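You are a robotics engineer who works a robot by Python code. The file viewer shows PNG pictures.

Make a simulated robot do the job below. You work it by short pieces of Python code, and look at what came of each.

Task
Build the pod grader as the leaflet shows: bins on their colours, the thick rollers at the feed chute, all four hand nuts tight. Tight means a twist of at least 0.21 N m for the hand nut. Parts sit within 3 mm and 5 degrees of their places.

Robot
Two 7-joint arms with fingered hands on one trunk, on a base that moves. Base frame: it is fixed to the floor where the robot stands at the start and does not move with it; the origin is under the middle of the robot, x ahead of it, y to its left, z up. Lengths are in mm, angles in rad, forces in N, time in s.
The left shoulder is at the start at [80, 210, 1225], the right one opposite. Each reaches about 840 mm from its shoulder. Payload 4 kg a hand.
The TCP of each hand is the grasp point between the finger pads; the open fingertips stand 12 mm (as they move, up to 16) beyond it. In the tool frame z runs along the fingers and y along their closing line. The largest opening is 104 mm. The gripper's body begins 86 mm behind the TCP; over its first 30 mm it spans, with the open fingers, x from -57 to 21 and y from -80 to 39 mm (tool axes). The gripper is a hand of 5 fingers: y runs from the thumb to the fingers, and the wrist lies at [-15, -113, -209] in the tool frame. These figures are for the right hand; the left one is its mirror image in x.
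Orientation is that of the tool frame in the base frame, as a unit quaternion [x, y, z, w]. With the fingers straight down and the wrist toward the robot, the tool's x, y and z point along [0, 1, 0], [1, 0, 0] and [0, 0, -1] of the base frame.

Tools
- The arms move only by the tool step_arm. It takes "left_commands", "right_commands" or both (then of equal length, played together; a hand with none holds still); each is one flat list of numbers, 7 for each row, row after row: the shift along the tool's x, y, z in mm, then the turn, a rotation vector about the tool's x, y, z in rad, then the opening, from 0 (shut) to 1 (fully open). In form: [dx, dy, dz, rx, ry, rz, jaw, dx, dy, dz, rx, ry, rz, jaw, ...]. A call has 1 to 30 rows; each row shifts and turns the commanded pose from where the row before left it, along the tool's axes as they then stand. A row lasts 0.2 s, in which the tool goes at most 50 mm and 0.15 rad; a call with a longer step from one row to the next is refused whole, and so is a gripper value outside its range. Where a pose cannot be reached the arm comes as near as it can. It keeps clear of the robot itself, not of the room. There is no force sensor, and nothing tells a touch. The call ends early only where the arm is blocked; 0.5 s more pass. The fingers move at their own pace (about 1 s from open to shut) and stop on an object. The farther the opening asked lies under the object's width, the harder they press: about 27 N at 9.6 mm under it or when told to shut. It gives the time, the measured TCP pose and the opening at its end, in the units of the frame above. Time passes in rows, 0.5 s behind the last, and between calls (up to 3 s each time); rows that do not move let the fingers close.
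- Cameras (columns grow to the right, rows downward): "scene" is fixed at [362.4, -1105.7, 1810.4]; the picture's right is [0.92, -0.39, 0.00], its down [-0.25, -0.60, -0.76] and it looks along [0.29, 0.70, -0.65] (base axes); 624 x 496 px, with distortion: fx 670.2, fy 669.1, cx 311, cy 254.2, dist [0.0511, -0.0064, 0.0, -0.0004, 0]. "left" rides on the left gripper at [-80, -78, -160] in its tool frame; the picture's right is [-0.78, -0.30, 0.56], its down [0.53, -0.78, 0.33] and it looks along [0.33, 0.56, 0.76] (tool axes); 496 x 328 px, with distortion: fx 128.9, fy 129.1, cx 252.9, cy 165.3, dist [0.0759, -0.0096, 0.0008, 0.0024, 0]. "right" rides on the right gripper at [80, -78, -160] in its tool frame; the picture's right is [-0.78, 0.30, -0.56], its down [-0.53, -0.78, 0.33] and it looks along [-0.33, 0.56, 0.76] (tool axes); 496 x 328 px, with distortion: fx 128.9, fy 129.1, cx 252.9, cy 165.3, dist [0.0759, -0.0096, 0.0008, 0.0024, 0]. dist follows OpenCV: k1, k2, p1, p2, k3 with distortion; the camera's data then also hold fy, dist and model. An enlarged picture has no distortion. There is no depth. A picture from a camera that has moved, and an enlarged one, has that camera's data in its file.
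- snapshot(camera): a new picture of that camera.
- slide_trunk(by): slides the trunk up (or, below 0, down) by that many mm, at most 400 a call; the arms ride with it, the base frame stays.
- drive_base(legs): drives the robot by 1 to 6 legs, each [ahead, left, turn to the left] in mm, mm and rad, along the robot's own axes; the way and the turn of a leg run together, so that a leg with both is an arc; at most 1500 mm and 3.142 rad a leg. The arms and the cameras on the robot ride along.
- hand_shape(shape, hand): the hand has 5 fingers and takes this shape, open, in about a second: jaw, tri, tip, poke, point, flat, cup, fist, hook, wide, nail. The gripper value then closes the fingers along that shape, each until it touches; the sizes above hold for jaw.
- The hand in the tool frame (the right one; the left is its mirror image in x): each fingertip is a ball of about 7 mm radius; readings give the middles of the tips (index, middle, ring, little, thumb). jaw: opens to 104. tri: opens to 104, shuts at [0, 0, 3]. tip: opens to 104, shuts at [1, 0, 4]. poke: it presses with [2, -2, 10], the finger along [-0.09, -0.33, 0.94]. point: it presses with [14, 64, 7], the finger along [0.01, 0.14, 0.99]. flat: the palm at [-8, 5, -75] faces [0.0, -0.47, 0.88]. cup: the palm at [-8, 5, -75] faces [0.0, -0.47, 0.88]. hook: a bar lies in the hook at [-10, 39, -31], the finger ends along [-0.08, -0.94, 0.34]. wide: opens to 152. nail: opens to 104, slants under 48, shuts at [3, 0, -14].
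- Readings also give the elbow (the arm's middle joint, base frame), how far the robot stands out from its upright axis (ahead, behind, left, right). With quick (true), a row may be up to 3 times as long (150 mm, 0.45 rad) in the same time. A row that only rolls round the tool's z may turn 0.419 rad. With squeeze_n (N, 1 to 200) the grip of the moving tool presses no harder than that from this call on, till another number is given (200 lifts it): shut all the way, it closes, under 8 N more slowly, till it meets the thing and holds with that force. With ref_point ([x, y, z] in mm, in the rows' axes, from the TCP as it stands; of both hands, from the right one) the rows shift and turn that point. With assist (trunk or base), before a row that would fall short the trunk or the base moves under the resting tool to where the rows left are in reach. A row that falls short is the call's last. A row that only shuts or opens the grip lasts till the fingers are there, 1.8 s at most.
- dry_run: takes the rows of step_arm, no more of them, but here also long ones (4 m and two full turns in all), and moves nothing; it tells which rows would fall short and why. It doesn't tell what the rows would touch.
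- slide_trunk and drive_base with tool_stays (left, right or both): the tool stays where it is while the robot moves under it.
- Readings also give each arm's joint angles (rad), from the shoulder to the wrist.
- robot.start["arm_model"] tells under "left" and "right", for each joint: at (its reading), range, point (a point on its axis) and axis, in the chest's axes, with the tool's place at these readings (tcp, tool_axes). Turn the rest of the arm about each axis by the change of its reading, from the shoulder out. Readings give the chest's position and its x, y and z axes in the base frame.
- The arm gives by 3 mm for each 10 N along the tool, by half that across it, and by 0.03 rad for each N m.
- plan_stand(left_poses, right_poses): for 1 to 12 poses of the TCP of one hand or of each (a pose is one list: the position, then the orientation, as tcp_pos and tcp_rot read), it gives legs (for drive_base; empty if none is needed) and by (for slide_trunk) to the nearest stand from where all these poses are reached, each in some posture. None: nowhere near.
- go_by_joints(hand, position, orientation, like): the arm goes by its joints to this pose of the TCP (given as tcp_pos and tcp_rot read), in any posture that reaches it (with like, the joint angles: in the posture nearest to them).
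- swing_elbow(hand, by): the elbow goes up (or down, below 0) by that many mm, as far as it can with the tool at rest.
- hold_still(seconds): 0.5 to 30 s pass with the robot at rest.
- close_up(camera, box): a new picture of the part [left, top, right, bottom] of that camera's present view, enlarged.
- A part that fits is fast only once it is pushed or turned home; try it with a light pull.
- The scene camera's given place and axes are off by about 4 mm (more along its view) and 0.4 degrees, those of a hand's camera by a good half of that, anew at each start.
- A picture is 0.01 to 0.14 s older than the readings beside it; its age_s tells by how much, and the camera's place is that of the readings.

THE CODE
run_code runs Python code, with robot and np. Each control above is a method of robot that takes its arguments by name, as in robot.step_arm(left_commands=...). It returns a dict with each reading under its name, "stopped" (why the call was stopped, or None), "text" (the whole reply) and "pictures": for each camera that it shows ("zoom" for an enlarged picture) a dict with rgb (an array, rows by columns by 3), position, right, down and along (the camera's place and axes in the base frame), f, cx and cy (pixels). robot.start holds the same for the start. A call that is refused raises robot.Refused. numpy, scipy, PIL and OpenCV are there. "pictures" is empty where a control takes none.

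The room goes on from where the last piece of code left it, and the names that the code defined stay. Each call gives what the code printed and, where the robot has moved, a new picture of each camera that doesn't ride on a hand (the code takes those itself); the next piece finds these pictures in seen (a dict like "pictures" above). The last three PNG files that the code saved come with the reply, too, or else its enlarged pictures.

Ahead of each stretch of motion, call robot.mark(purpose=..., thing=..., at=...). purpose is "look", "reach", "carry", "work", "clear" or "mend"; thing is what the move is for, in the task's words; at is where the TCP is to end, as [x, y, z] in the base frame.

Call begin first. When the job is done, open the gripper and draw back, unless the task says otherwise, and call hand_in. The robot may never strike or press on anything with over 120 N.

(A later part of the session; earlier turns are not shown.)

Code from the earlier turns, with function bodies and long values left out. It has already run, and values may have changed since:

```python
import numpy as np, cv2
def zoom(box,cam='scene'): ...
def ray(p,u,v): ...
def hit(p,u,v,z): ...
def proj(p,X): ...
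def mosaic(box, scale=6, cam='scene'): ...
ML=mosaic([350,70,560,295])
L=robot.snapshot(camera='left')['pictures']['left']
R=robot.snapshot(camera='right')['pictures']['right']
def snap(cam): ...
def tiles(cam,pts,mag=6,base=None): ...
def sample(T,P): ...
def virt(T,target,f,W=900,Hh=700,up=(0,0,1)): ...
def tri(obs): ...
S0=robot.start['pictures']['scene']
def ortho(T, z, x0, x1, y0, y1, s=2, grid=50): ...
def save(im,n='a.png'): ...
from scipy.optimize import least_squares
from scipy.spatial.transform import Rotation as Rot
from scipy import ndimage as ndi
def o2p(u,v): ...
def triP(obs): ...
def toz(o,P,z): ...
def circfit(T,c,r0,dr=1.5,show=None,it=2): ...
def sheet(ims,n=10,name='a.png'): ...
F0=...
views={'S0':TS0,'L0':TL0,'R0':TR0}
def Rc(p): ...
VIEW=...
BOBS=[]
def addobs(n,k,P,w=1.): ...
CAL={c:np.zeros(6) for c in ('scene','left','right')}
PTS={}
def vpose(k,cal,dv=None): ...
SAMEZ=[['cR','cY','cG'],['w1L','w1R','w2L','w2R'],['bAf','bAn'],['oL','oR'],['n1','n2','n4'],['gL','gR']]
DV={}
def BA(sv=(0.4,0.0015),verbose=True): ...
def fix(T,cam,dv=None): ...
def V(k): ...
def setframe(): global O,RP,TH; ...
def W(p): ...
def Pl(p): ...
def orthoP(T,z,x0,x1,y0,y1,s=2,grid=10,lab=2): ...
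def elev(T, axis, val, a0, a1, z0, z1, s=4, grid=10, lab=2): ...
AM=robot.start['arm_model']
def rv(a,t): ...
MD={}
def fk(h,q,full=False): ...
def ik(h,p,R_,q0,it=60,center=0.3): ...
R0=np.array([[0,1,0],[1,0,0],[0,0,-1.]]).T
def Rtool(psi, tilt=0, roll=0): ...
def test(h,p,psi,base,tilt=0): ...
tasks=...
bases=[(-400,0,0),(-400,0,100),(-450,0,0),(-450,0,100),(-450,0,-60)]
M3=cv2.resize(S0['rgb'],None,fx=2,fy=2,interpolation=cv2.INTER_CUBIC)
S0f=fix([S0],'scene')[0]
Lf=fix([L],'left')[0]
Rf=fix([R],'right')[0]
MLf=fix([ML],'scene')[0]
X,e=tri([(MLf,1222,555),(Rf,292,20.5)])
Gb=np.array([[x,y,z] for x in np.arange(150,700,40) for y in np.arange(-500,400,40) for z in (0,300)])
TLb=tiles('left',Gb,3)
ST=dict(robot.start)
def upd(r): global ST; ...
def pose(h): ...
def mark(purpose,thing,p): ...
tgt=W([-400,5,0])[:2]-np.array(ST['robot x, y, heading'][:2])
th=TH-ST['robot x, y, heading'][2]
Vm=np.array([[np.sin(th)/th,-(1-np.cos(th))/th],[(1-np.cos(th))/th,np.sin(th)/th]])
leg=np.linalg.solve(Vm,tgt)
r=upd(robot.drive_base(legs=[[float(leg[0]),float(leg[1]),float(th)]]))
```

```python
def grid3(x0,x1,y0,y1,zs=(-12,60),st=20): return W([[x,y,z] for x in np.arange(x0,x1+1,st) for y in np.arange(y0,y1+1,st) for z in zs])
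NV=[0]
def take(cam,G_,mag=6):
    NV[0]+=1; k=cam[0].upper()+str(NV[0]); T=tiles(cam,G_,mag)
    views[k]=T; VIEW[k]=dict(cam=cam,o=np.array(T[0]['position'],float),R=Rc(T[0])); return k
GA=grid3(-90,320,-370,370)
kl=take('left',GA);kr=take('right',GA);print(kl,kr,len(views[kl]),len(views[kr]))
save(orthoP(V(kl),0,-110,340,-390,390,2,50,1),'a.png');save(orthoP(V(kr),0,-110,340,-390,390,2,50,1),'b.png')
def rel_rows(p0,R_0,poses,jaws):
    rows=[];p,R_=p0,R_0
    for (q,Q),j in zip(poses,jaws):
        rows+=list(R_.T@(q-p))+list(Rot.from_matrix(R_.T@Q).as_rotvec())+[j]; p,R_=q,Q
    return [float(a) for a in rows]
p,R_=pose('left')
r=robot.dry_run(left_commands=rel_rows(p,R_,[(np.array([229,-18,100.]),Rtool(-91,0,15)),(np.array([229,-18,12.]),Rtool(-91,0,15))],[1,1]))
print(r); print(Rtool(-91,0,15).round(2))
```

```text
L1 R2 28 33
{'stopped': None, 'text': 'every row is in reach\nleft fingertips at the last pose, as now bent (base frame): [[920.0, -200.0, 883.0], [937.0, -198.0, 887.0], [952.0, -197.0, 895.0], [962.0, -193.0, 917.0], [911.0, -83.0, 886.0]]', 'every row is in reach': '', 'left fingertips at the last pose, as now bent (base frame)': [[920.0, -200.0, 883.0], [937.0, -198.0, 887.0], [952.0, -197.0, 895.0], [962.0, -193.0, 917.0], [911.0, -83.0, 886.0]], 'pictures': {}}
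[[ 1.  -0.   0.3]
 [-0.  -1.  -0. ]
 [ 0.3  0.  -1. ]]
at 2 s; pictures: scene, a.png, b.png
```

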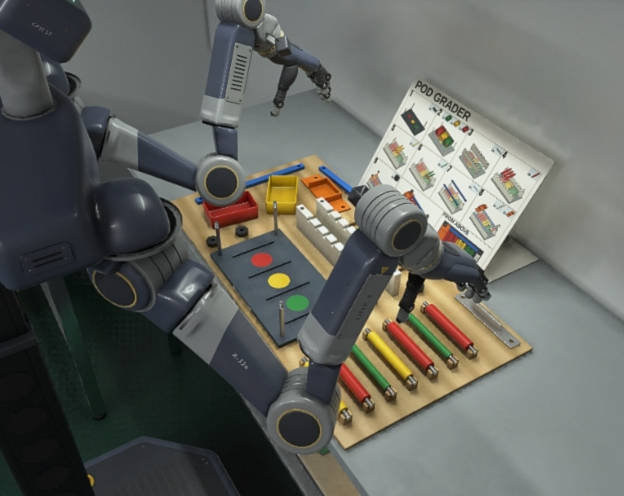

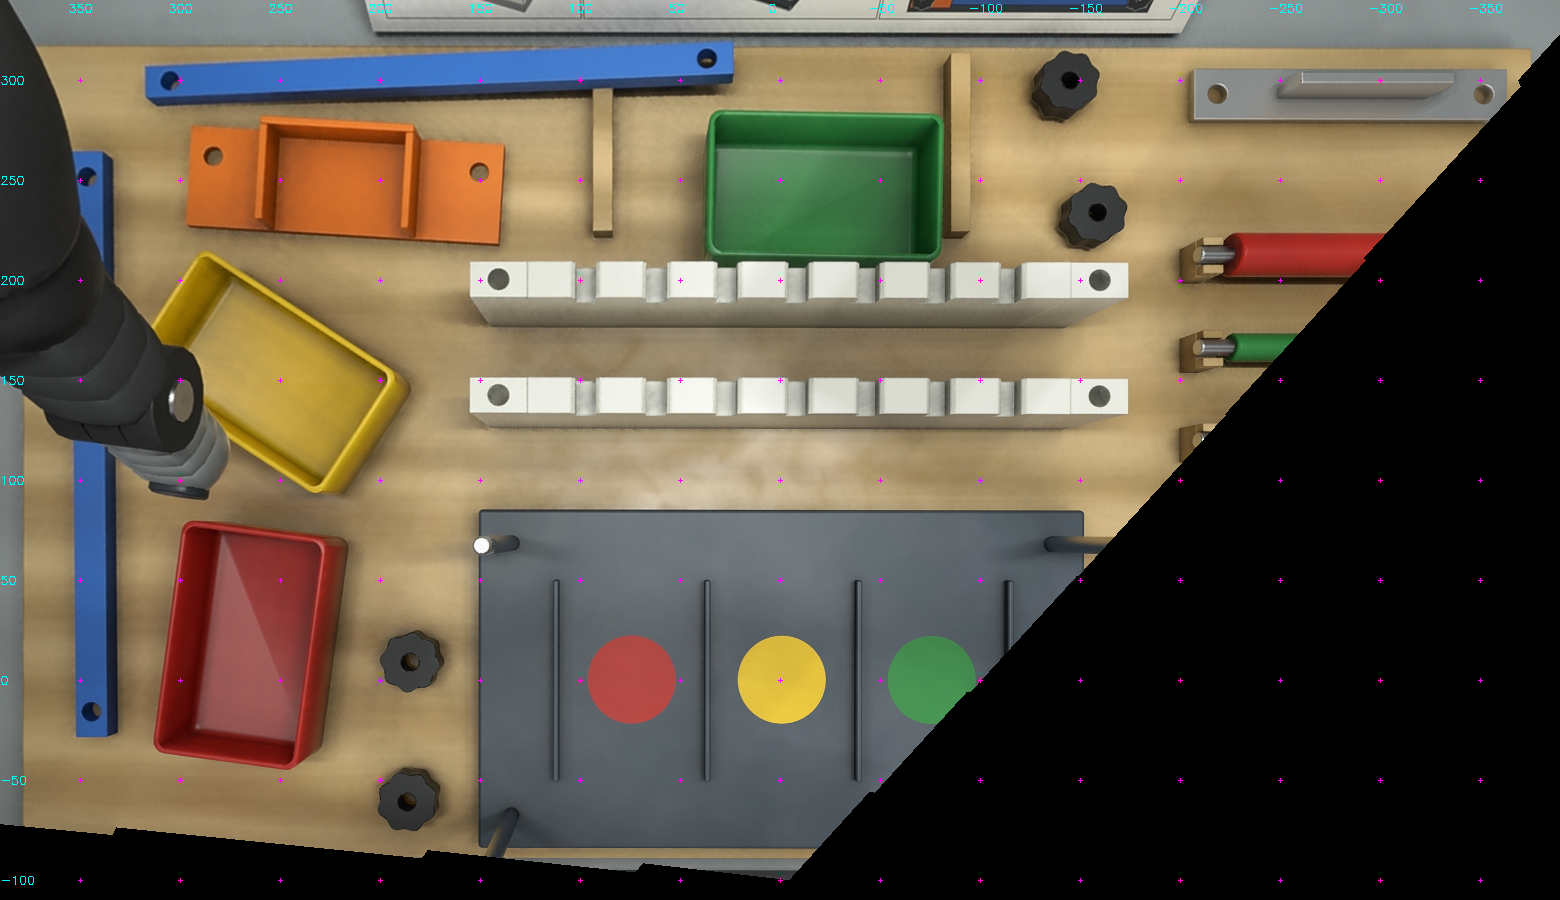

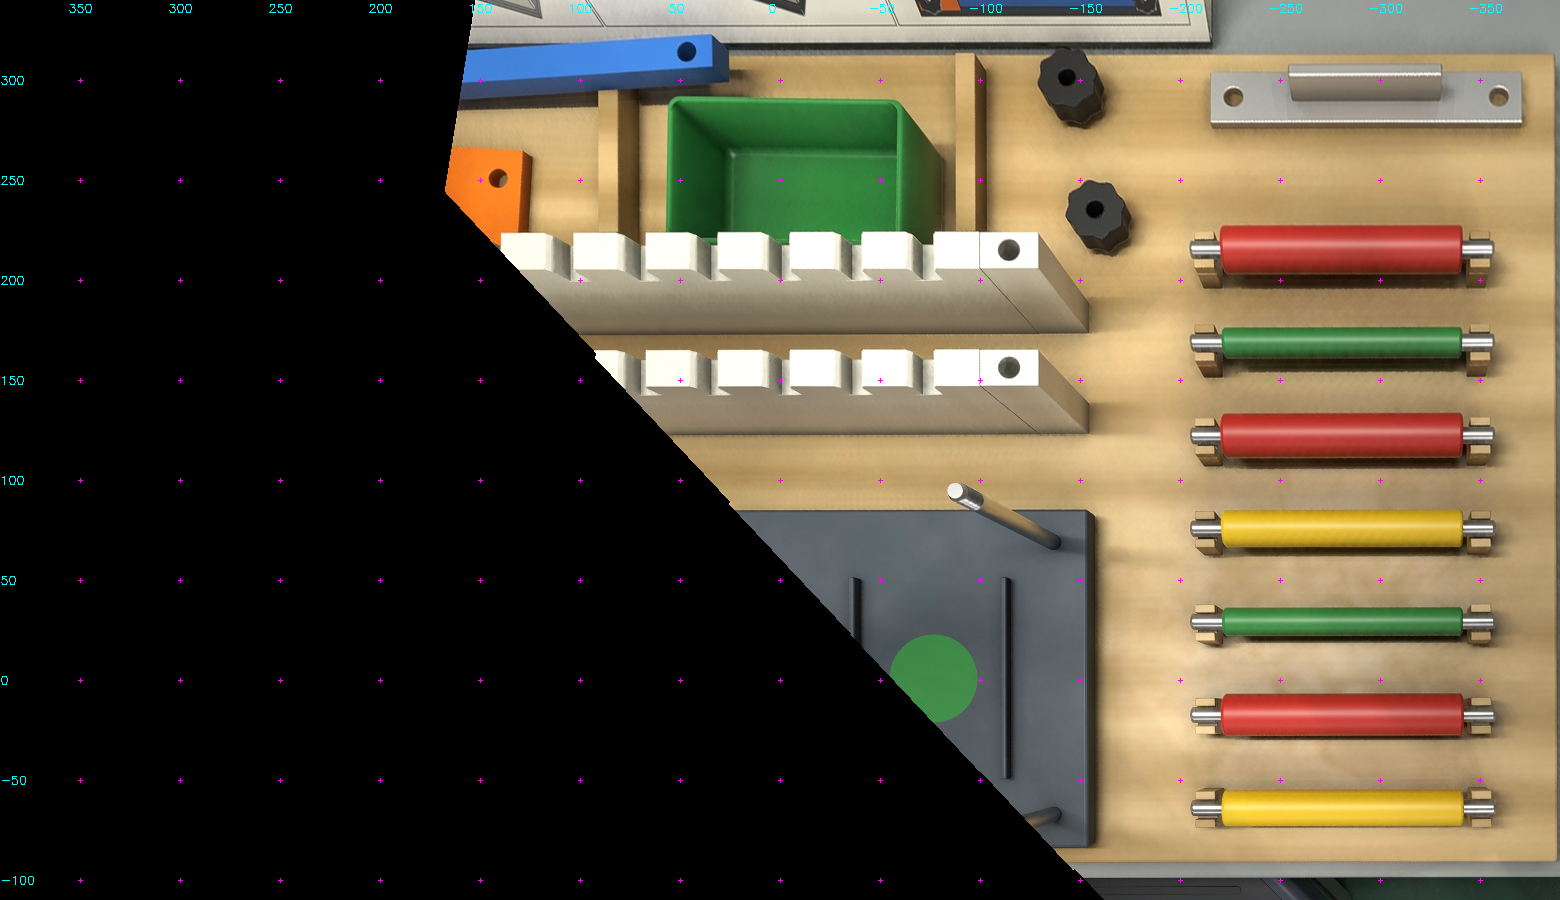

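```python
RAD={n:f[0] for n,f in F0.items()}
def observe(k,names,show=None,dr=1.5,w=None):
    T=V(k); v=VIEW[k]; o,R_=vpose(k,CAL,DV.get(k))
    for n in names:
        c,r,res=circfit(T,PTS[n],RAD[n],dr=dr+(1 if n[0]=='c' else 0),show=show)
        ok=res<.13 and abs(r-RAD[n])<.55
        print(k,n,(RP.T@(c-PTS[n]))[:2],'r %.2f res %.2f'%(r,res),'' if ok else 'REJ')
        if ok:
            d=R_.T@(c-o); BOBS.append((n,k,d/np.linalg.norm(d),w or (0.3 if n[0] in 'gnp' else 1)))
PTS['n3']=W([233,-158,1.7]);RAD['n3']=4.3; SAMEZ[4].append('n3')
for n,(x,y) in dict(pNL=(-68,135),pNR=(-68,-135),pFL=(68,135),pFR=(68,-135)).items(): PTS[n]=W([x,y,88.6]);RAD[n]=3.3
ims=[]
observe('L1',['cR','cY','w1L','w1R','w2L','w2R','bAn','bBL','bBR','oL','oR','gL','gR','n1','n2','n3','n4'],ims)
observe('R2',['w1R','w2R','bBR','oR','gL','gR','n3','n4'],ims)
observe('S0',['n3'],ims)
sheet(ims,13,'a.png')
BA();setframe();print(O,np.degrees(TH))
for n in PTS: print(n,Pl(PTS[n]))
```

```text
L1 cR [ 0.5 -0.6] r 22.02 res 0.01 
L1 cY [ 0.4 -0.6] r 22.00 res 0.01 
L1 w1L [ 0.7 -0.9] r 4.89 res 0.02 
L1 w1R [ 0.1 -0.8] r 4.86 res 0.01 
L1 w2L [ 0.7 -0.9] r 4.85 res 0.02 
L1 w2R [ 0.2 -0.9] r 4.84 res 0.01 
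L1 bAn [ 1.2 -0.6] r 4.86 res 0.02 
L1 bBL [ 1.2 -1.1] r 4.69 res 0.07 
L1 bBR [ 0.7 -1.1] r 4.80 res 0.05 
L1 oL [ 1.2 -1. ] r 4.86 res 0.03 
L1 oR [ 0.9 -1.1] r 4.94 res 0.03 
L1 gL [ 0.1 -1.2] r 4.98 res 0.05 
L1 gR [-0.3 -1.3] r 4.94 res 0.05 
L1 n1 [ 0.9 -0.9] r 4.78 res 0.08 
L1 n2 [ 0.9 -0.9] r 4.70 res 0.08 
L1 n3 [0.5 0.2] r 4.30 res 0.04 
L1 n4 [ 0.2 -1.2] r 4.23 res 0.06 
R2 w1R [ 1.3 -1.3] r 4.82 res 0.02 
R2 w2R [ 1.2 -1.2] r 4.78 res 0.04 
R2 bBR [ 0.7 -1.2] r 4.67 res 0.12 
R2 oR [ 0.5 -1.4] r 4.83 res 0.03 
R2 gL [ 1.4 -1.1] r 4.90 res 0.07 
R2 gR [ 1.4 -1. ] r 4.95 res 0.07 
R2 n3 [1.6 0.1] r 4.24 res 0.08 
R2 n4 [ 1.1 -1.1] r 4.17 res 0.06 
S0 n3 [0.3 1.3] r 4.16 res 0.06 
scene [-0.5  0.4  0.4  0.3  3.6 -1.7]
left [-2.  -2.1  1.   2.2 -0.6 -3.4]
right [-1.9  0.8  0.  -0.9  3.  -2.3]
S0 rms 0.07 max 0.16 
L0 rms 0.06 max 0.17 [ 0.1 -0.3 -0.   1.4 -0.1 -0.2]
R0 rms 0.07 max 0.16 [ 0.2 -0.2  0.4  0.3  1.3 -1.5]
L1 rms 0.09 max 0.27 [-0.2  0.2  0.  -0.8 -0.  -0.6]
R2 rms 0.10 max 0.22 [-0.3  0.2 -0.4 -0.5 -0.6  0.9]
[ 692.  -157.8  872.7] 8.382224255540269
bAf [252.6 350.6  -4.5]
bAn [-17.5 347.8  -4.4]
bBL [300.7 308.3  -3.7]
bBR [305.   38.7  10.5]
cG [ -0. -75.  -0.]
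cR [-0. 75.  0.]
cY [0. 0. 0.]
gL [ 298.  -223.7   -9.8]
gR [ 297.9 -359.7   -9.8]
n1 [  8.6 185.6   1.7]
n2 [-61.1 187.    1.7]
n4 [ 299.2 -143.     1.7]
oL [265.1 289.   -9.4]
oR [257.2 153.3  -9.5]
w1L [135.1 135.   45.5]
w1R [ 135.1 -135.1   45.5]
w2L [187.1 135.   45.5]
w2R [ 187.1 -135.1   45.5]
n3 [ 233.4 -156.8    1.7]
pNL [-69.4 134.8  88.9]
pNR [ -69.2 -135.2   88.9]
pFL [ 66.6 134.8  88.9]
pFR [  66.8 -135.2   88.9]
at 2 s; pictures: a.png
```

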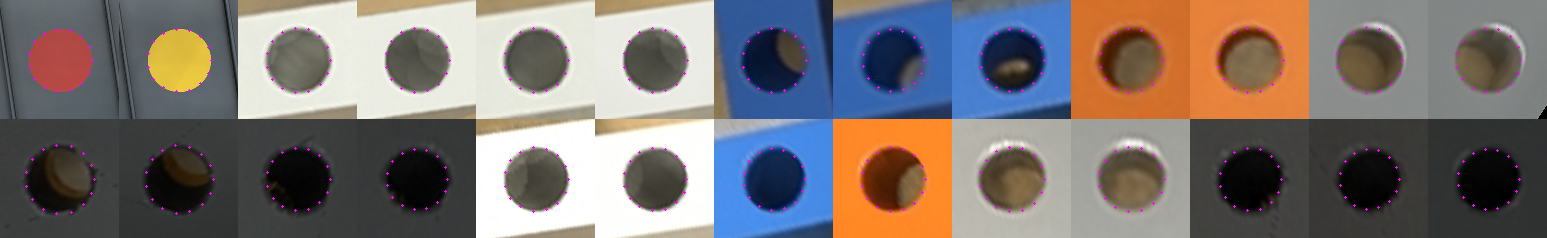

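```python
POSTS=dict(pNL=(-68,135),pNR=(-68,-135),pFL=(68,135),pFR=(68,-135))
for n,(x,y) in POSTS.items(): PTS[n]=W([x,y,88.6])
def seg(a,b,st=3):
    a=np.array(a,float);b=np.array(b,float);n=max(2,int(np.linalg.norm(b-a)/st)); t=(b-a)/np.linalg.norm(b-a)
    return np.c_[np.linspace(a,b,n),np.tile(t,(n,1))]
def circ(c,r,n=24):
    th=np.linspace(0,2*np.pi,n,endpoint=False)
    return np.c_[c[0]+r*np.cos(th),c[1]+r*np.sin(th),np.full(n,c[2]),-np.sin(th),np.cos(th),np.zeros(n)]
def Rp(x): return Rot.from_euler('ZYX',x[3:6],degrees=True).as_matrix()   # pose = x,y,z,yaw,pitch(about y),roll(about x)
def feat(im,col):
    im=im.astype(float); s=im.sum(-1)+30
    r,g,b=im[...,0]/s,im[...,1]/s,im[...,2]/s
    if col=='red': return (r-g)[...,None]*400
    if col=='green': return (g-r)[...,None]*400
    if col=='yellow': return (-b)[...,None]*800
    if col=='blue': return (b-r)[...,None]*400
    return np.sqrt(im*255)*.5+im*.5
def edges(T,P,Tn,d,col=None,sig=.25):
    o=np.array(T[0]['position']); n=np.cross(Tn,P-o); n/=np.linalg.norm(n,axis=1)[:,None]
    s=np.arange(-d-.6,d+.6,.06)
    f=sum(feat(sample(T,P[:,None]+k*Tn[:,None]+s[None,:,None]*n[:,None]),col) for k in(-.6,0,.6))/3
    g=np.linalg.norm(ndi.gaussian_filter1d(f,sig/.06,axis=1,order=1,mode='nearest'),axis=2)/.06
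    pk=np.zeros_like(g); pk[:,1:-1]=g[:,1:-1]*((g[:,1:-1]>=g[:,2:])&(g[:,1:-1]>g[:,:-2])); pk[:,np.abs(s)>d]=0
    j=(np.minimum(pk,60)*np.exp(-(s/d)**2)+1e-3*pk).argmax(1); w=np.clip((pk[np.arange(len(P)),j]-4)/20,0,1)
    return P+s[j,None]*n,n,w
def edgefit(Ts,model,x0,free=(0,1,2,3,4,5),ds=(3,2,1.2,.8),col=None,prior=None,verbose=True):
    x=np.array(x0,float); free=list(free); x00=x.copy()
    prior=np.array(prior if prior is not None else [10,10,10,10,10,10],float)
    for d in ds:
        D=[]
        for T in Ts:
            cam=(Pl(T[0]['position'])-x[:3])@Rp(x)
            M=model(cam) if callable(model) else model
            P=W(M[:,:3]@Rp(x).T+x[:3]); Tn=M[:,3:]@Rp(x).T@RP.T
            D.append((M,)+edges(T,P,Tn,d,col))
        def f(v):
            y=x.copy(); y[free]=v
            return np.concatenate([(((W(M[:,:3]@Rp(y).T+y[:3])-Q)*n).sum(1)*w) for M,Q,n,w in D]+[((y-x00)/prior*.3)[free]])
        s=least_squares(f,x[free],loss='cauchy',f_scale=max(.15,d/6)); x[free]=s.x
    if verbose:
        out=[]
        for M,Q,n,w in D:
            e=((W(M[:,:3]@Rp(x).T+x[:3])-Q)*n).sum(1); out.append('%d/%d'%(((np.abs(e)<.35)&(w>.3)).sum(),len(e)))
        print('fit',np.round(x,2).tolist(),out)
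    return x
def overlay(T,model,x,size=200,Wd=700,Hh=520,target=None):
    x=np.array(x,float); c=W(x[:3] if target is None else target); dist=np.linalg.norm(c-T[0]['position'])
    v=virt(T,c,Wd*dist/size,Wd,Hh); im=v['rgb'].copy()
    M=model((Pl(T[0]['position'])-x[:3])@Rp(x)) if callable(model) else model
    for u,w_ in proj(v,W(M[:,:3]@Rp(x).T+x[:3])): cv2.circle(im,(int(round(u*16)),int(round(w_*16))),14,(255,0,255),-1,cv2.LINE_AA,4)
    return im
def binmodel(cam):
    # origin: bottom centre, long axis x ; outer silhouette lines only
    a,b,h,r=55,34,34,7; out=[]
    for ax,hw,hl in((0,a,b),(1,b,a)):
        for sg in(1,-1):
            facing=cam[ax]*sg>hw
            p=np.zeros(3);q=np.zeros(3);p[ax]=q[ax]=sg*hw;p[1-ax]=-(hl-r);q[1-ax]=hl-r
            if facing: p[2]=q[2]=0.8;p[ax]=q[ax]=sg*(hw-.4)
            else: p[2]=q[2]=h-.3;p[ax]=q[ax]=sg*(hw-.3)
            out.append(seg(p,q))
    return np.vstack(out)
ZB=-12.4
BIN={'red':[19.3,261.3,ZB,-7.2,0,0],'yellow':[149.3,251.3,ZB,57.2,0,0],'green':[239,-18.3,ZB,88.7,0,0]}
ims=[]
for c in BIN:
    BIN[c]=edgefit([V(k) for k in('S0','L0','L1')],binmodel,BIN[c],(0,1,3),col=c)
    ims+=[overlay(V(k),binmodel,BIN[c],170,500,400,target=BIN[c][:3]+[0,0,17]) for k in('S0','L0','L1')]
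sheet(ims,3)
def ang(R_):
    # inverse of Rtool
    e=Rot.from_matrix(R0.T@R_).as_euler('ZXY',degrees=True); return np.array([-e[0],-e[1],e[2]])
print(ang(Rtool(-91,7,15)),ang(pose('left')[1]),ang(pose('right')[1]))
```

```text
fit [20.13, 260.45, -12.4, -7.55, 0.0, 0.0] ['54/100', '80/100', '83/100']
fit [147.81, 251.86, -12.4, 56.84, 0.0, 0.0] ['53/100', '84/100', '76/100']
fit [239.99, -17.49, -12.4, 89.07, 0.0, 0.0] ['28/100', '46/100', '48/100']
[-91.   7.  15.] [ 0.1 -0.2  0.3] [ 0.2 -0.3  0.2]
at 2 s; pictures: a.png
```

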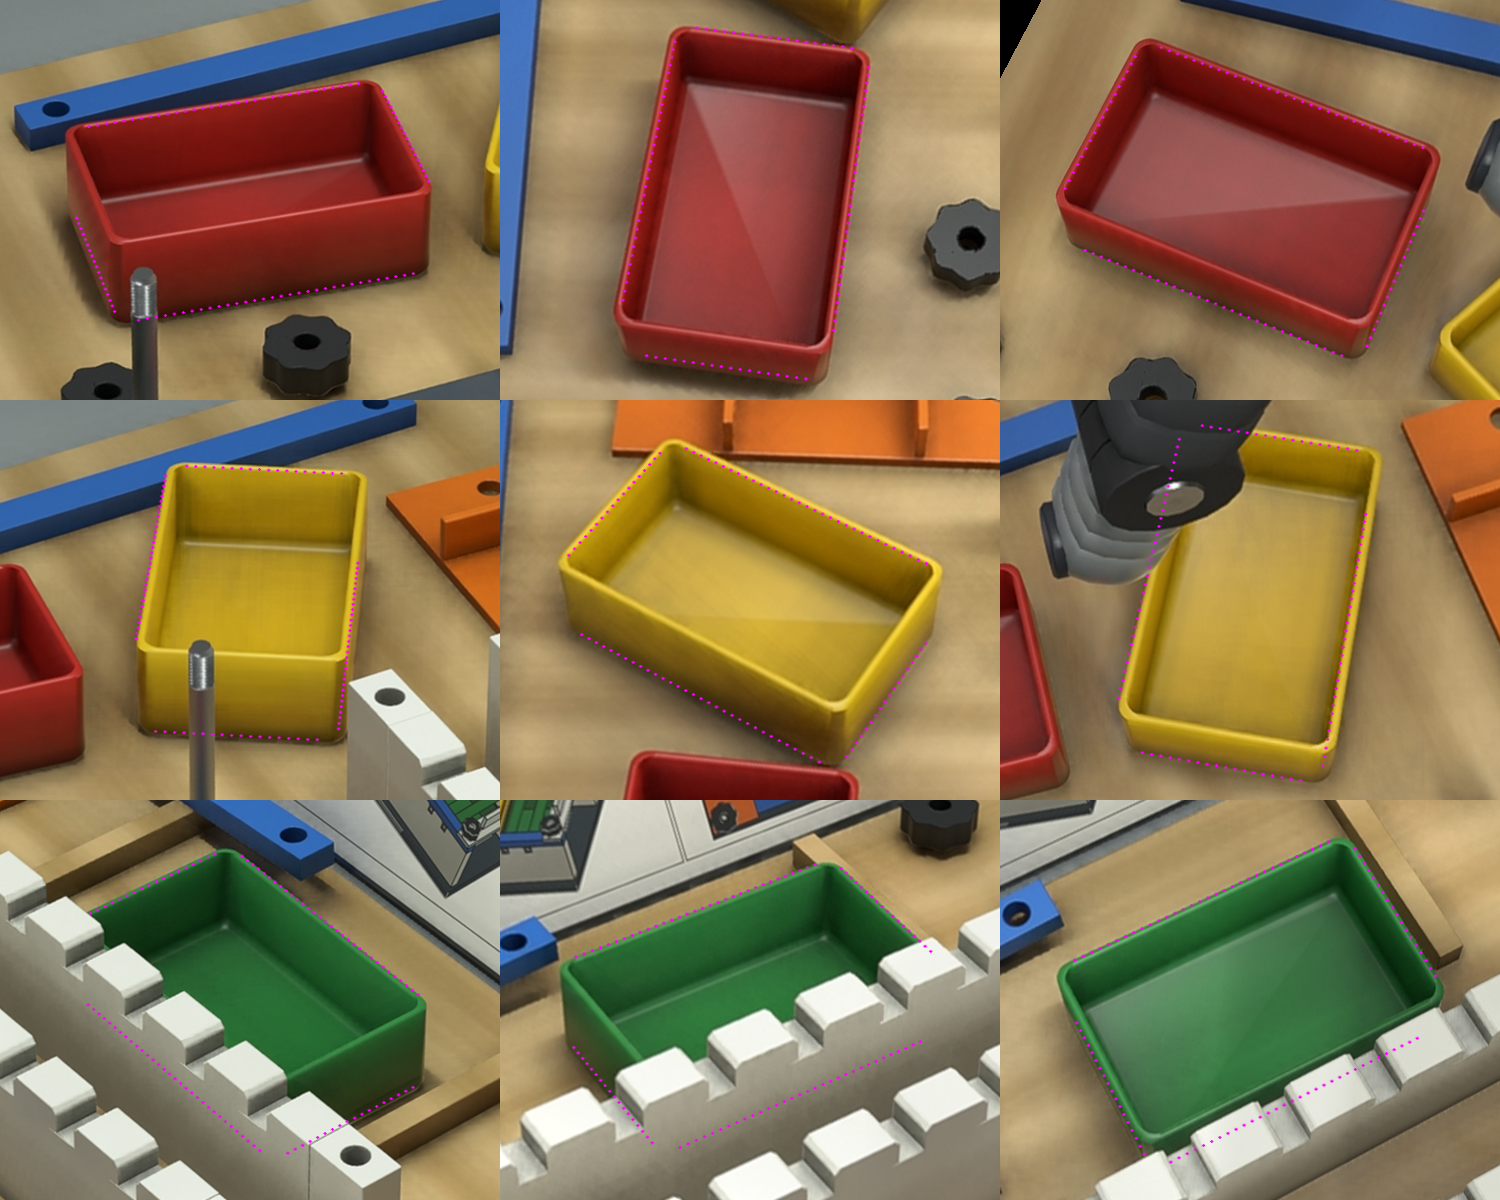

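```python
JAW={'left':1.,'right':1.}; GAPMAX={'left':104.,'right':104.}
CMD={}
def state(h):
    p,R_=pose(h); return np.r_[p,ang(R_)]
def plan(start,j0,wps,smooth=1.6):
    # wps: (x,y,z,psi,tilt,roll, gap or None, speed mm/row)
    X=[np.r_[start,j0]];Tt=[0.]
    for w in wps:
        j=X[-1][6] if w[6] is None else w[6]; x=np.r_[w[:6],j].astype(float); v=w[7] if len(w)>7 else 45
        da=Rot.from_matrix(Rtool(*X[-1][3:6]).T@Rtool(*x[3:6])).magnitude()
        wv=w[8] if len(w)>8 else .135
        Tt.append(Tt[-1]+max(np.linalg.norm(x[:3]-X[-1][:3])/v,da/wv,.05)); X.append(x)
    X=np.array(X);Tt=np.array(Tt); n=int(np.ceil(Tt[-1]+smooth-1e-6)); k=(Tt[-1]+smooth)/n
    out=[]
    for i in range(1,n+1):
        ts=i*k-np.linspace(0,smooth,21)
        out.append([np.interp(ts,Tt,X[:,c]).mean() for c in range(7)])
    return np.array(out)
def torows(h,start,P):
    return rel_rows(start[:3],Rtool(*start[3:6]),[(q[:3],Rtool(*q[3:6])) for q in P],[min(1,max(0,q[6])) for q in P])
LOG=[]
def rep(h):
    s=state(h); print(h,'at',np.round(s,2).tolist(),'gap',ST[h+'_finger_gap'],'elbow',Pl(ST[h+'_elbow']),'q',ST[h+'_joint angles'])
    if h in CMD: print('   err',np.round(s-CMD[h],2).tolist())
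def move(left=None,right=None,dry=False,resync=False,smooth=1.6,check=True,**kw):
    PP={};S={}
    for h,w in(('left',left),('right',right)):
        if w is None: continue
        S[h]=state(h) if (resync or h not in CMD) else CMD[h].copy()
        w=[tuple(a[:6])+(None if a[6] is None else a[6]/GAPMAX[h],)+tuple(a[7:]) for a in w]
        PP[h]=plan(S[h],JAW[h],w,smooth)
    n=max(len(p) for p in PP.values())
    for h in PP: PP[h]=np.vstack([PP[h]]+[PP[h][-1:]]*(n-len(PP[h])))
    nc=int(np.ceil(n/30)); cuts=np.linspace(0,n,nc+1).round().astype(int)
    if check or dry:
        idx=np.unique(np.linspace(0,n-1,min(n,30)).round().astype(int))
        d=robot.dry_run(**{h+'_commands':torows(h,S[h],PP[h][idx]) for h in PP})
        if dry: print(n,'rows:',d['text'][:700]); return PP
        if 'every row is in reach' not in d['text']: print(d['text']); raise RuntimeError('not in reach')
    for a,b in zip(cuts[:-1],cuts[1:]):
        r=upd(robot.step_arm(**{h+'_commands':torows(h,S[h],PP[h][a:b]) for h in PP},**kw))
        for h in PP: S[h]=PP[h][b-1,:6].copy(); CMD[h]=S[h].copy(); JAW[h]=PP[h][b-1,6]
        if r.get('stopped'): print(r['text']); break
    print('t',ST['time'],n,'rows')
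    for h in PP: rep(h); LOG.append((h,CMD[h].copy(),state(h)))
    return r
def grip(h,gap,**kw):
    JAW[h]=gap/GAPMAX[h]; r=upd(robot.step_arm(**{h+'_commands':[0,0,0,0,0,0,float(JAW[h])]},**kw)); rep(h); print('   tips',ST[h+'_fingertips']); return r
def shape(h,s):
    r=upd(robot.hand_shape(shape=s,hand=h)); GAPMAX[h]=152. if s=='wide' else 104.; JAW[h]=1.; print(ST[h+'_finger_gap'],ST[h+'_fingertips'])
def tipsP(h):
    p,R_=pose(h); return np.array(ST[h+'_fingertips'])@R_.T+p
def look(cam,c,size=260,Wd=800,Hh=600,mag=6):
    c=np.array(c,float); h=size*.42
    k=take(cam,W([c+[a,b,d] for a in np.linspace(-h,h,7) for b in np.linspace(-h,h,7) for d in(-h*.5,0,h*.5)]),mag); T=V(k)
    return k,virt(T,W(c),Wd*np.linalg.norm(W(c)-T[0]['position'])/size,Wd,Hh)['rgb']
mark('reach','green bin',[232,-17.5,10])
shape('left','wide')
r=move(left=[(232,-17.5,110,-91,0,8,128),(232,-17.5,62,-91,0,8,128,30)])
print(r['text']);print(tipsP('left'))
ka,a=look('scene',[232,-17,70],320);kb,b=look('right',[232,-17,70],320);kc,c=look('left',[232,-17,30],260,mag=3)
sheet([a,b,c],2)
```

```text
151.3 [[-6.2, 80.7, -13.7], [11.6, 83.0, -13.5], [27.7, 78.7, -12.5], [44.4, 72.4, -31.9], [1.2, -82.6, -14.9]]
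t 6.9 16 rows
left at [231.77, -18.5, 59.35, -90.8, 0.07, 7.93] gap 128.1 elbow [-83.2  99.4 217.9] q [-0.403, 1.157, 0.614, 0.642, 0.082, -1.541, -1.555]
   err [-0.23, -1.0, -2.65, 0.2, 0.07, -0.07]
time: 6.9
left_tcp_pos: [924.0, -142.3, 932.1]
left_tcp_rot: [0.995, 0.066, 0.069, -0.004]
left_finger_gap: 128.1
left_shape: wide
left_fingertips: [[-6.1, 70.4, -4.0], [10.8, 71.1, -4.2], [26.8, 72.3, -7.7], [43.1, 68.7, -27.4], [-0.1, -71.4, -5.0]]
left_joint angles: [-0.403, 1.157, 0.614, 0.642, 0.082, -1.541, -1.555]
left_elbow: [595.2, -71.6, 1090.6]
right_tcp_pos: [802.6, -527.0, 1107.8]
right_tcp_rot: [0.652, 0.758, -0.001, -0.002]
right_finger_gap: 103.7
right_shape: jaw
right_fingertips: [[5.7, 57.9, 3.2], [-10.8, 59.0, 4.4], [-28.8, 59.7, 0.3], [-43.3, 57.1, -18.7], [-0.4, -58.7, 2.4]]
right_joint angles: [0.948, 0.997, -0.387, 1.82, 0.78, -2.016, -0.014]
right_elbow: [565.9, -588.6, 1044.5]
left joints allow a turn about the tool's z of: [0.349, -2.967]
trunk travel left (down, up): [-600.0, 240.0]
robot x, y, heading: [293.2, -213.6, 0.145]
stands out: [683.0, 270.0, 293.0, 481.0]
chest position: [296.5, -212.4, 1224.7]
chest axes: [[0.9891, 0.1474, -0.0029], [-0.1474, 0.9891, 0.0013], [0.0031, -0.0009, 1.0]]
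[[224.2 -88.8  62.6]
 [240.9 -89.7  65.1]
 [256.2 -91.1  70.8]
 [269.7 -87.7  92.5]
 [232.   52.9  64.2]]
at 7 s; pictures: scene, a.png
```

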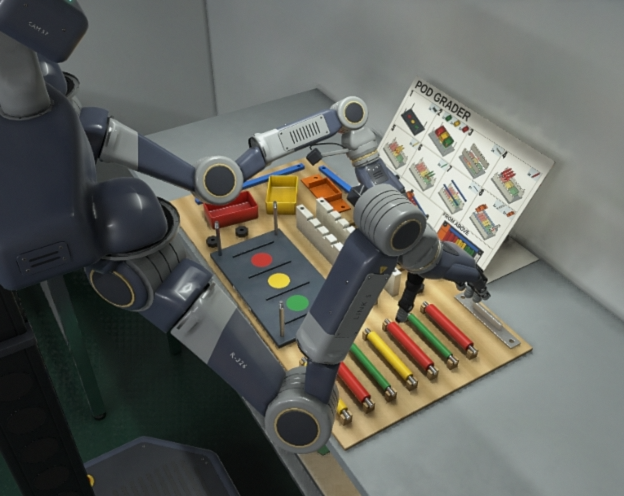

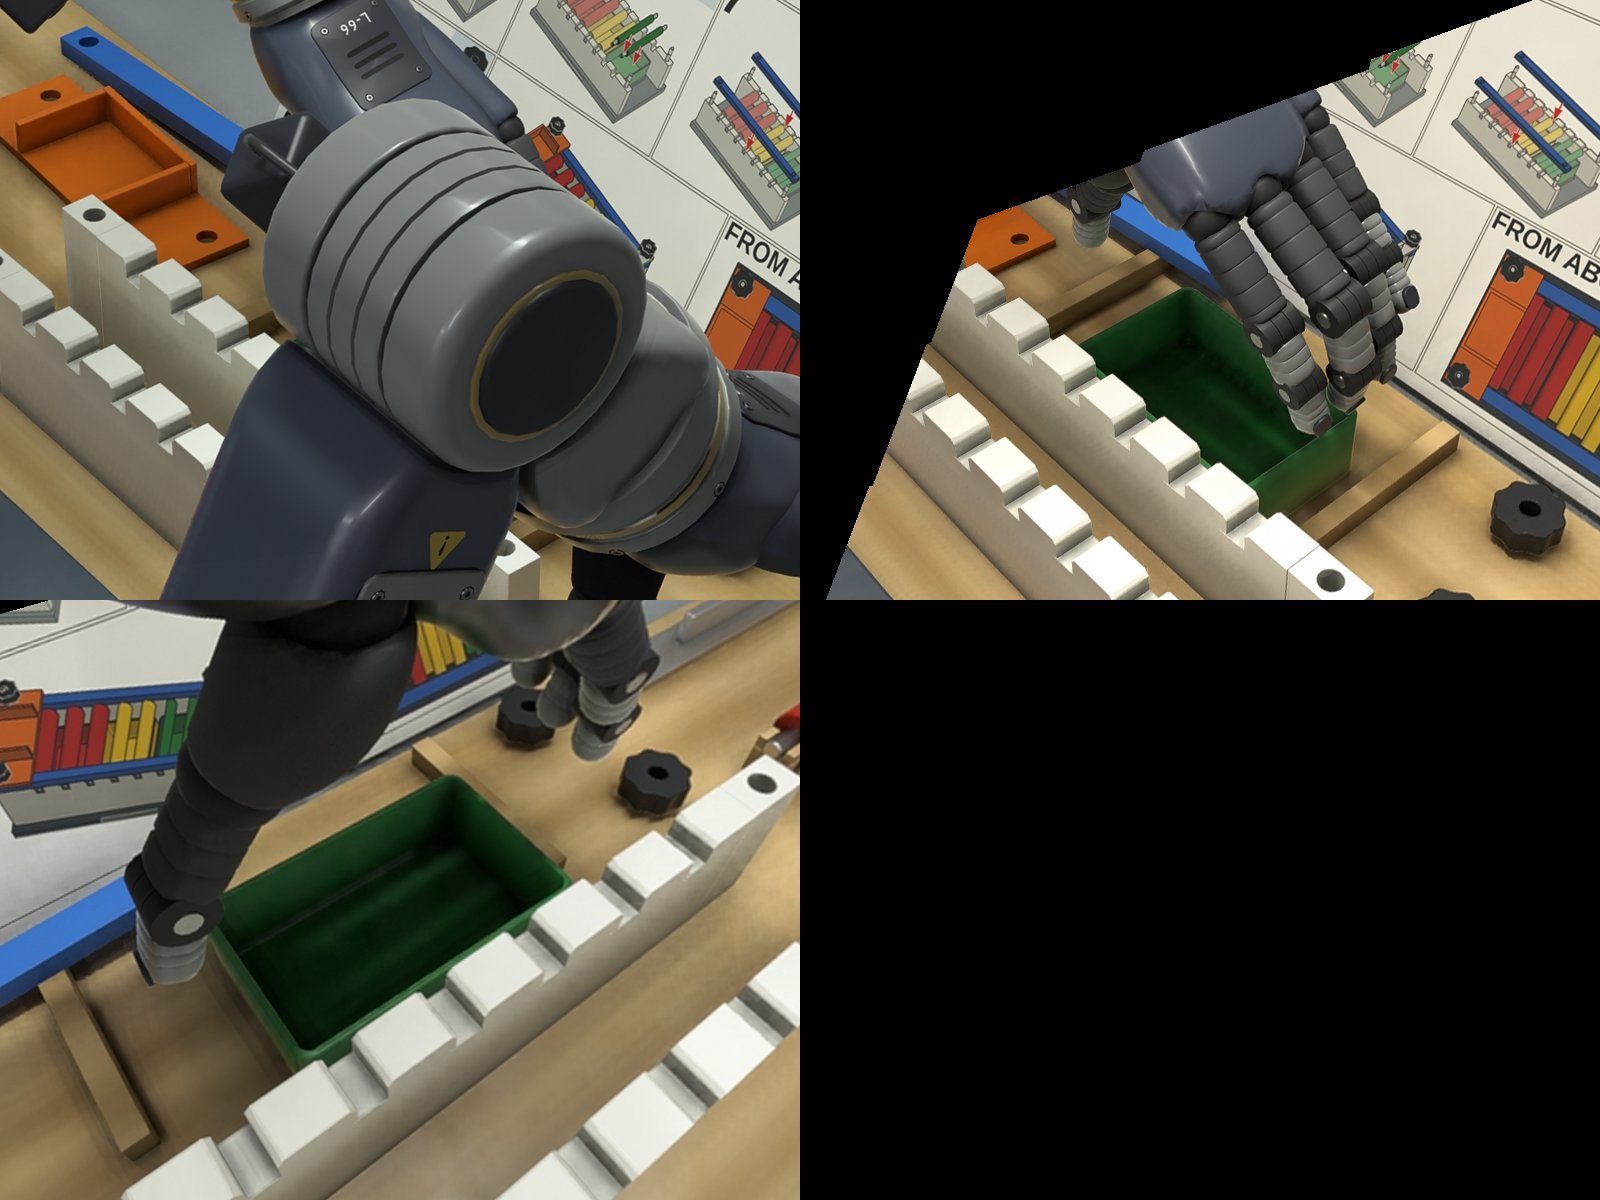

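```python
r=move(left=[(232,-17.5,7,-91,0,8,128,20)],resync=True)
grip('left',103)
print(tipsP('left'))
kb,b=look('right',[232,-17,20],220);kc,c=look('left',[232,-17,20],220,mag=3)
sheet([b,c],2)
x=edgefit([V(kb),V(kc)],binmodel,BIN['green'],(0,1,3),col='green')
```

```text
t 8.6 5 rows
left at [231.95, -16.61, 7.85, -91.37, 0.02, 7.81] gap 128.1 elbow [-82.  108.4 205. ] q [-0.374, 1.112, 0.614, 0.536, 0.103, -1.422, -1.62]
   err [-0.05, 0.89, 0.85, -0.37, 0.02, -0.19]
left at [231.8, -14.87, 11.25, -91.36, -0.21, 7.82] gap 109.8 elbow [-83.8 107.9 205.9] q [-0.374, 1.114, 0.613, 0.538, 0.101, -1.426, -1.618]
   err [-0.2, 2.63, 4.25, -0.36, -0.21, -0.18]
   tips [[-6.2, 63.9, 0.7], [11.2, 62.2, 1.7], [27.5, 61.8, -1.3], [43.0, 56.2, -17.6], [1.0, -64.0, 0.4]]
[[224.2 -78.6   9.5]
 [241.6 -77.3  10.9]
 [257.4 -77.3  16.1]
 [270.7 -72.1  34.3]
 [234.4  49.1  11.2]]
fit [242.13, -16.31, -12.4, 88.4, 0.0, 0.0] ['11/100', '22/100']
at 10 s; pictures: scene, a.png
```

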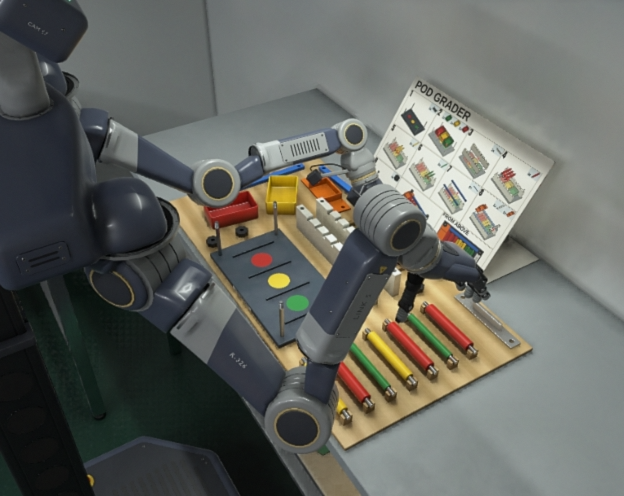

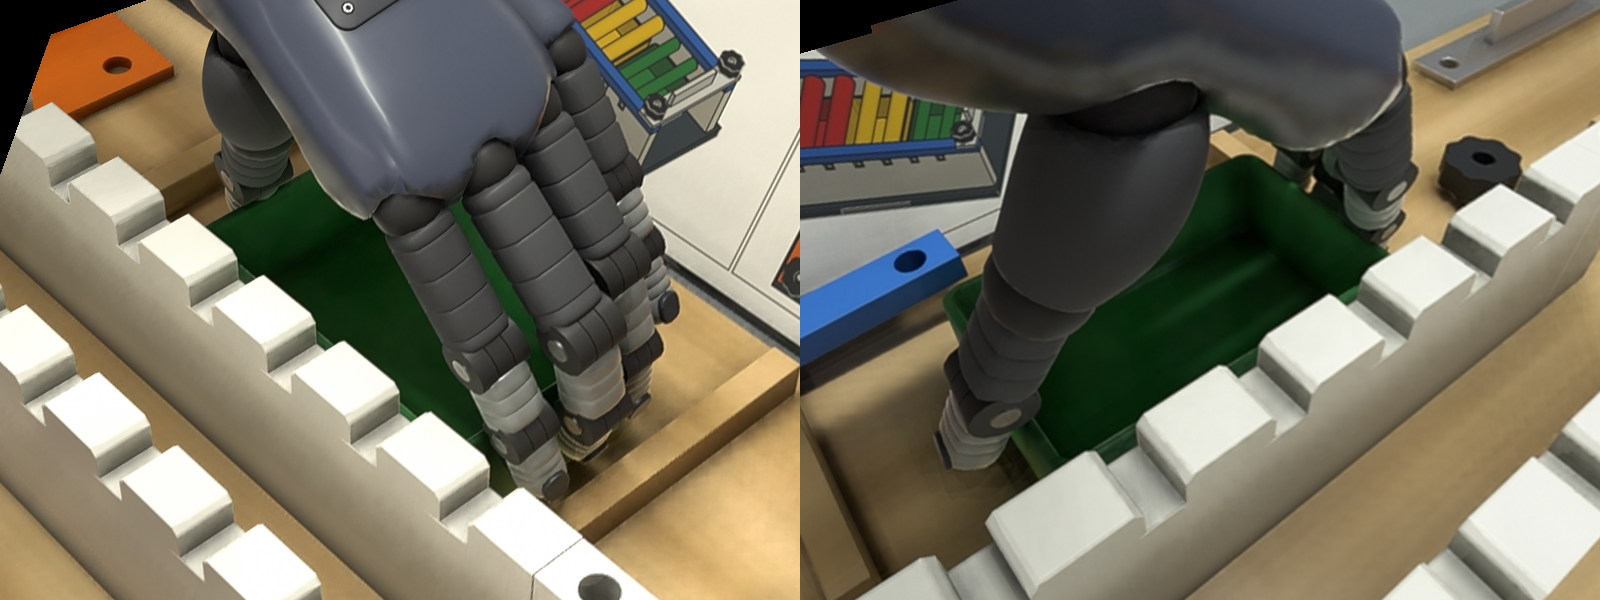

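```python
mark('carry','green bin',[0,-83,20])
c=CMD['left']
r=move(left=[(c[0]+1,c[1],25,*c[3:],None,10),(c[0]+1,c[1],80,*c[3:],None,25)])
print(ST['left_fingertips'])
kb,b=look('right',[232,-17,70],220);kc,c=look('left',[232,-17,70],220,mag=3)
sheet([b,c],2)
```

```text
t 11.2 6 rows
left at [231.91, -15.49, 81.85, -91.37, -0.1, 7.82] gap 110.1 elbow [-74.3 101.5 223.4] q [-0.391, 1.19, 0.583, 0.648, 0.096, -1.581, -1.532]
   err [-1.09, 2.01, 1.85, -0.37, -0.1, -0.18]
[[-6.1, 63.7, -0.1], [11.1, 60.8, 2.2], [26.8, 60.9, -0.8], [43.0, 56.2, -17.6], [0.5, -63.5, 0.5]]
at 11 s; pictures: scene, a.png
```

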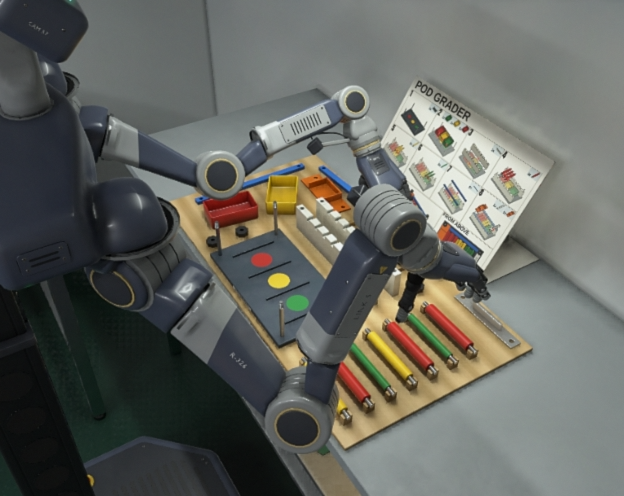

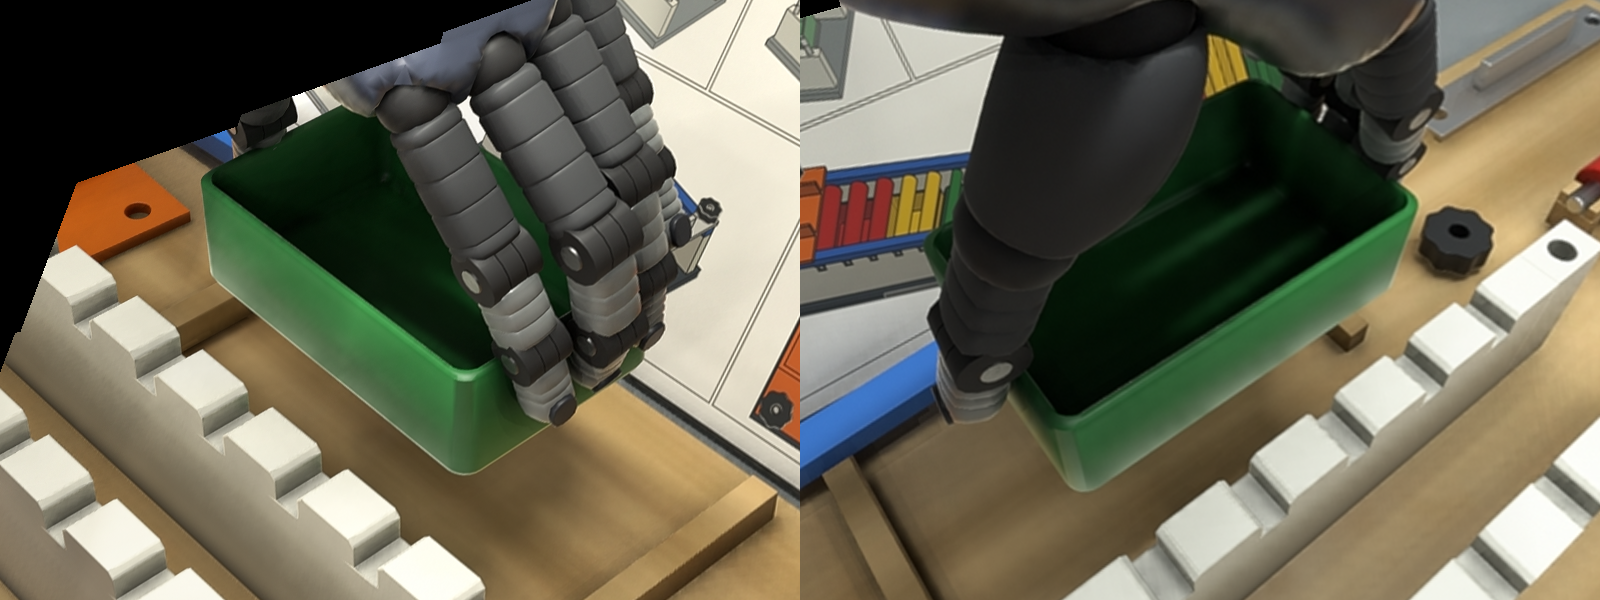

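```python
def inhand(h,x):
    p,R_=pose(h); return R_.T@(np.array(x[:3])-p), R_.T@Rp(np.array(x,float))
def objpose(h,ih):
    p,R_=pose(h); return np.r_[p+R_@ih[0],Rot.from_matrix(R_@ih[1]).as_euler('ZYX',degrees=True)]
def handfor(ih,x):
    R_=Rp(np.array(x,float))@ih[1].T; return np.r_[np.array(x[:3])-R_@ih[0],ang(R_)]
x0=np.array([241,-16,81.85-23.5,89,0,0])
x=edgefit([V(kb),V(kc)],binmodel,x0,col='green',ds=(5,4,3,2,1.2,.8))
sheet([overlay(V(k),binmodel,x,180,target=x[:3]+[0,0,17]) for k in(kb,kc)],2)
IH=inhand('left',x);print(IH[0],handfor(IH,[0,-75,0,180,0,0]))
```

```text
fit [240.38, -17.23, 60.84, 89.47, -1.34, -1.07] ['27/100', '41/100']
[ 5.6  1.6 22. ] [ -2.2 -83.1  21.1  -0.8   1.3   6.8]
at 11 s; pictures: a.png
```

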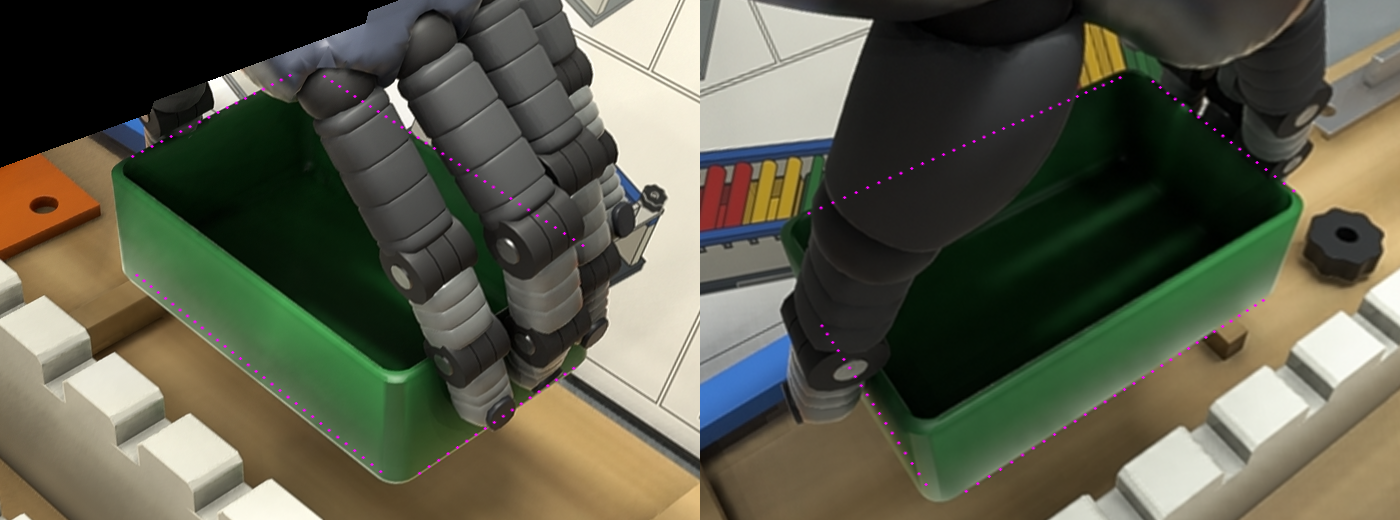

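```python
g=handfor(IH,[0,-75,0,180,0,0])
r=move(left=[(228,-16,122,-91,0,8,None,35),(g[0],g[1]+3,122,*g[3:],None,40),(g[0],g[1],g[2]+14,*g[3:],None,30)],resync=True)
x=objpose('left',IH);print(x)
def three(c,size=240,cams=('scene','right','left'),mags=(6,6,3)):
    ks=[look(cam,c,size,100,100,m)[0] for cam,m in zip(cams,mags)]; return ks
ks=three(x[:3]+[0,0,10])
x=edgefit([V(k) for k in ks],binmodel,x,col='green',ds=(4,3,2,1.2,.8))
sheet([overlay(V(k),binmodel,x,200,target=x[:3]+[0,0,17]) for k in ks],2)
```

```text
t 15.3 18 rows
left at [-0.52, -85.76, 35.65, -0.68, 1.68, 6.8] gap 107.8 elbow [-315.6   77.2   84.8] q [-1.449, 0.532, 0.616, 1.634, -0.845, -1.574, 0.559]
   err [1.63, -2.67, 0.53, 0.13, 0.42, 0.03]
[   1.8  -77.7   14.5 -179.9    0.4   -0. ]
fit [-1.47, -77.72, 14.59, -179.95, 0.45, -6.38] ['32/100', '32/100', '22/100']
at 15 s; pictures: scene, a.png
```

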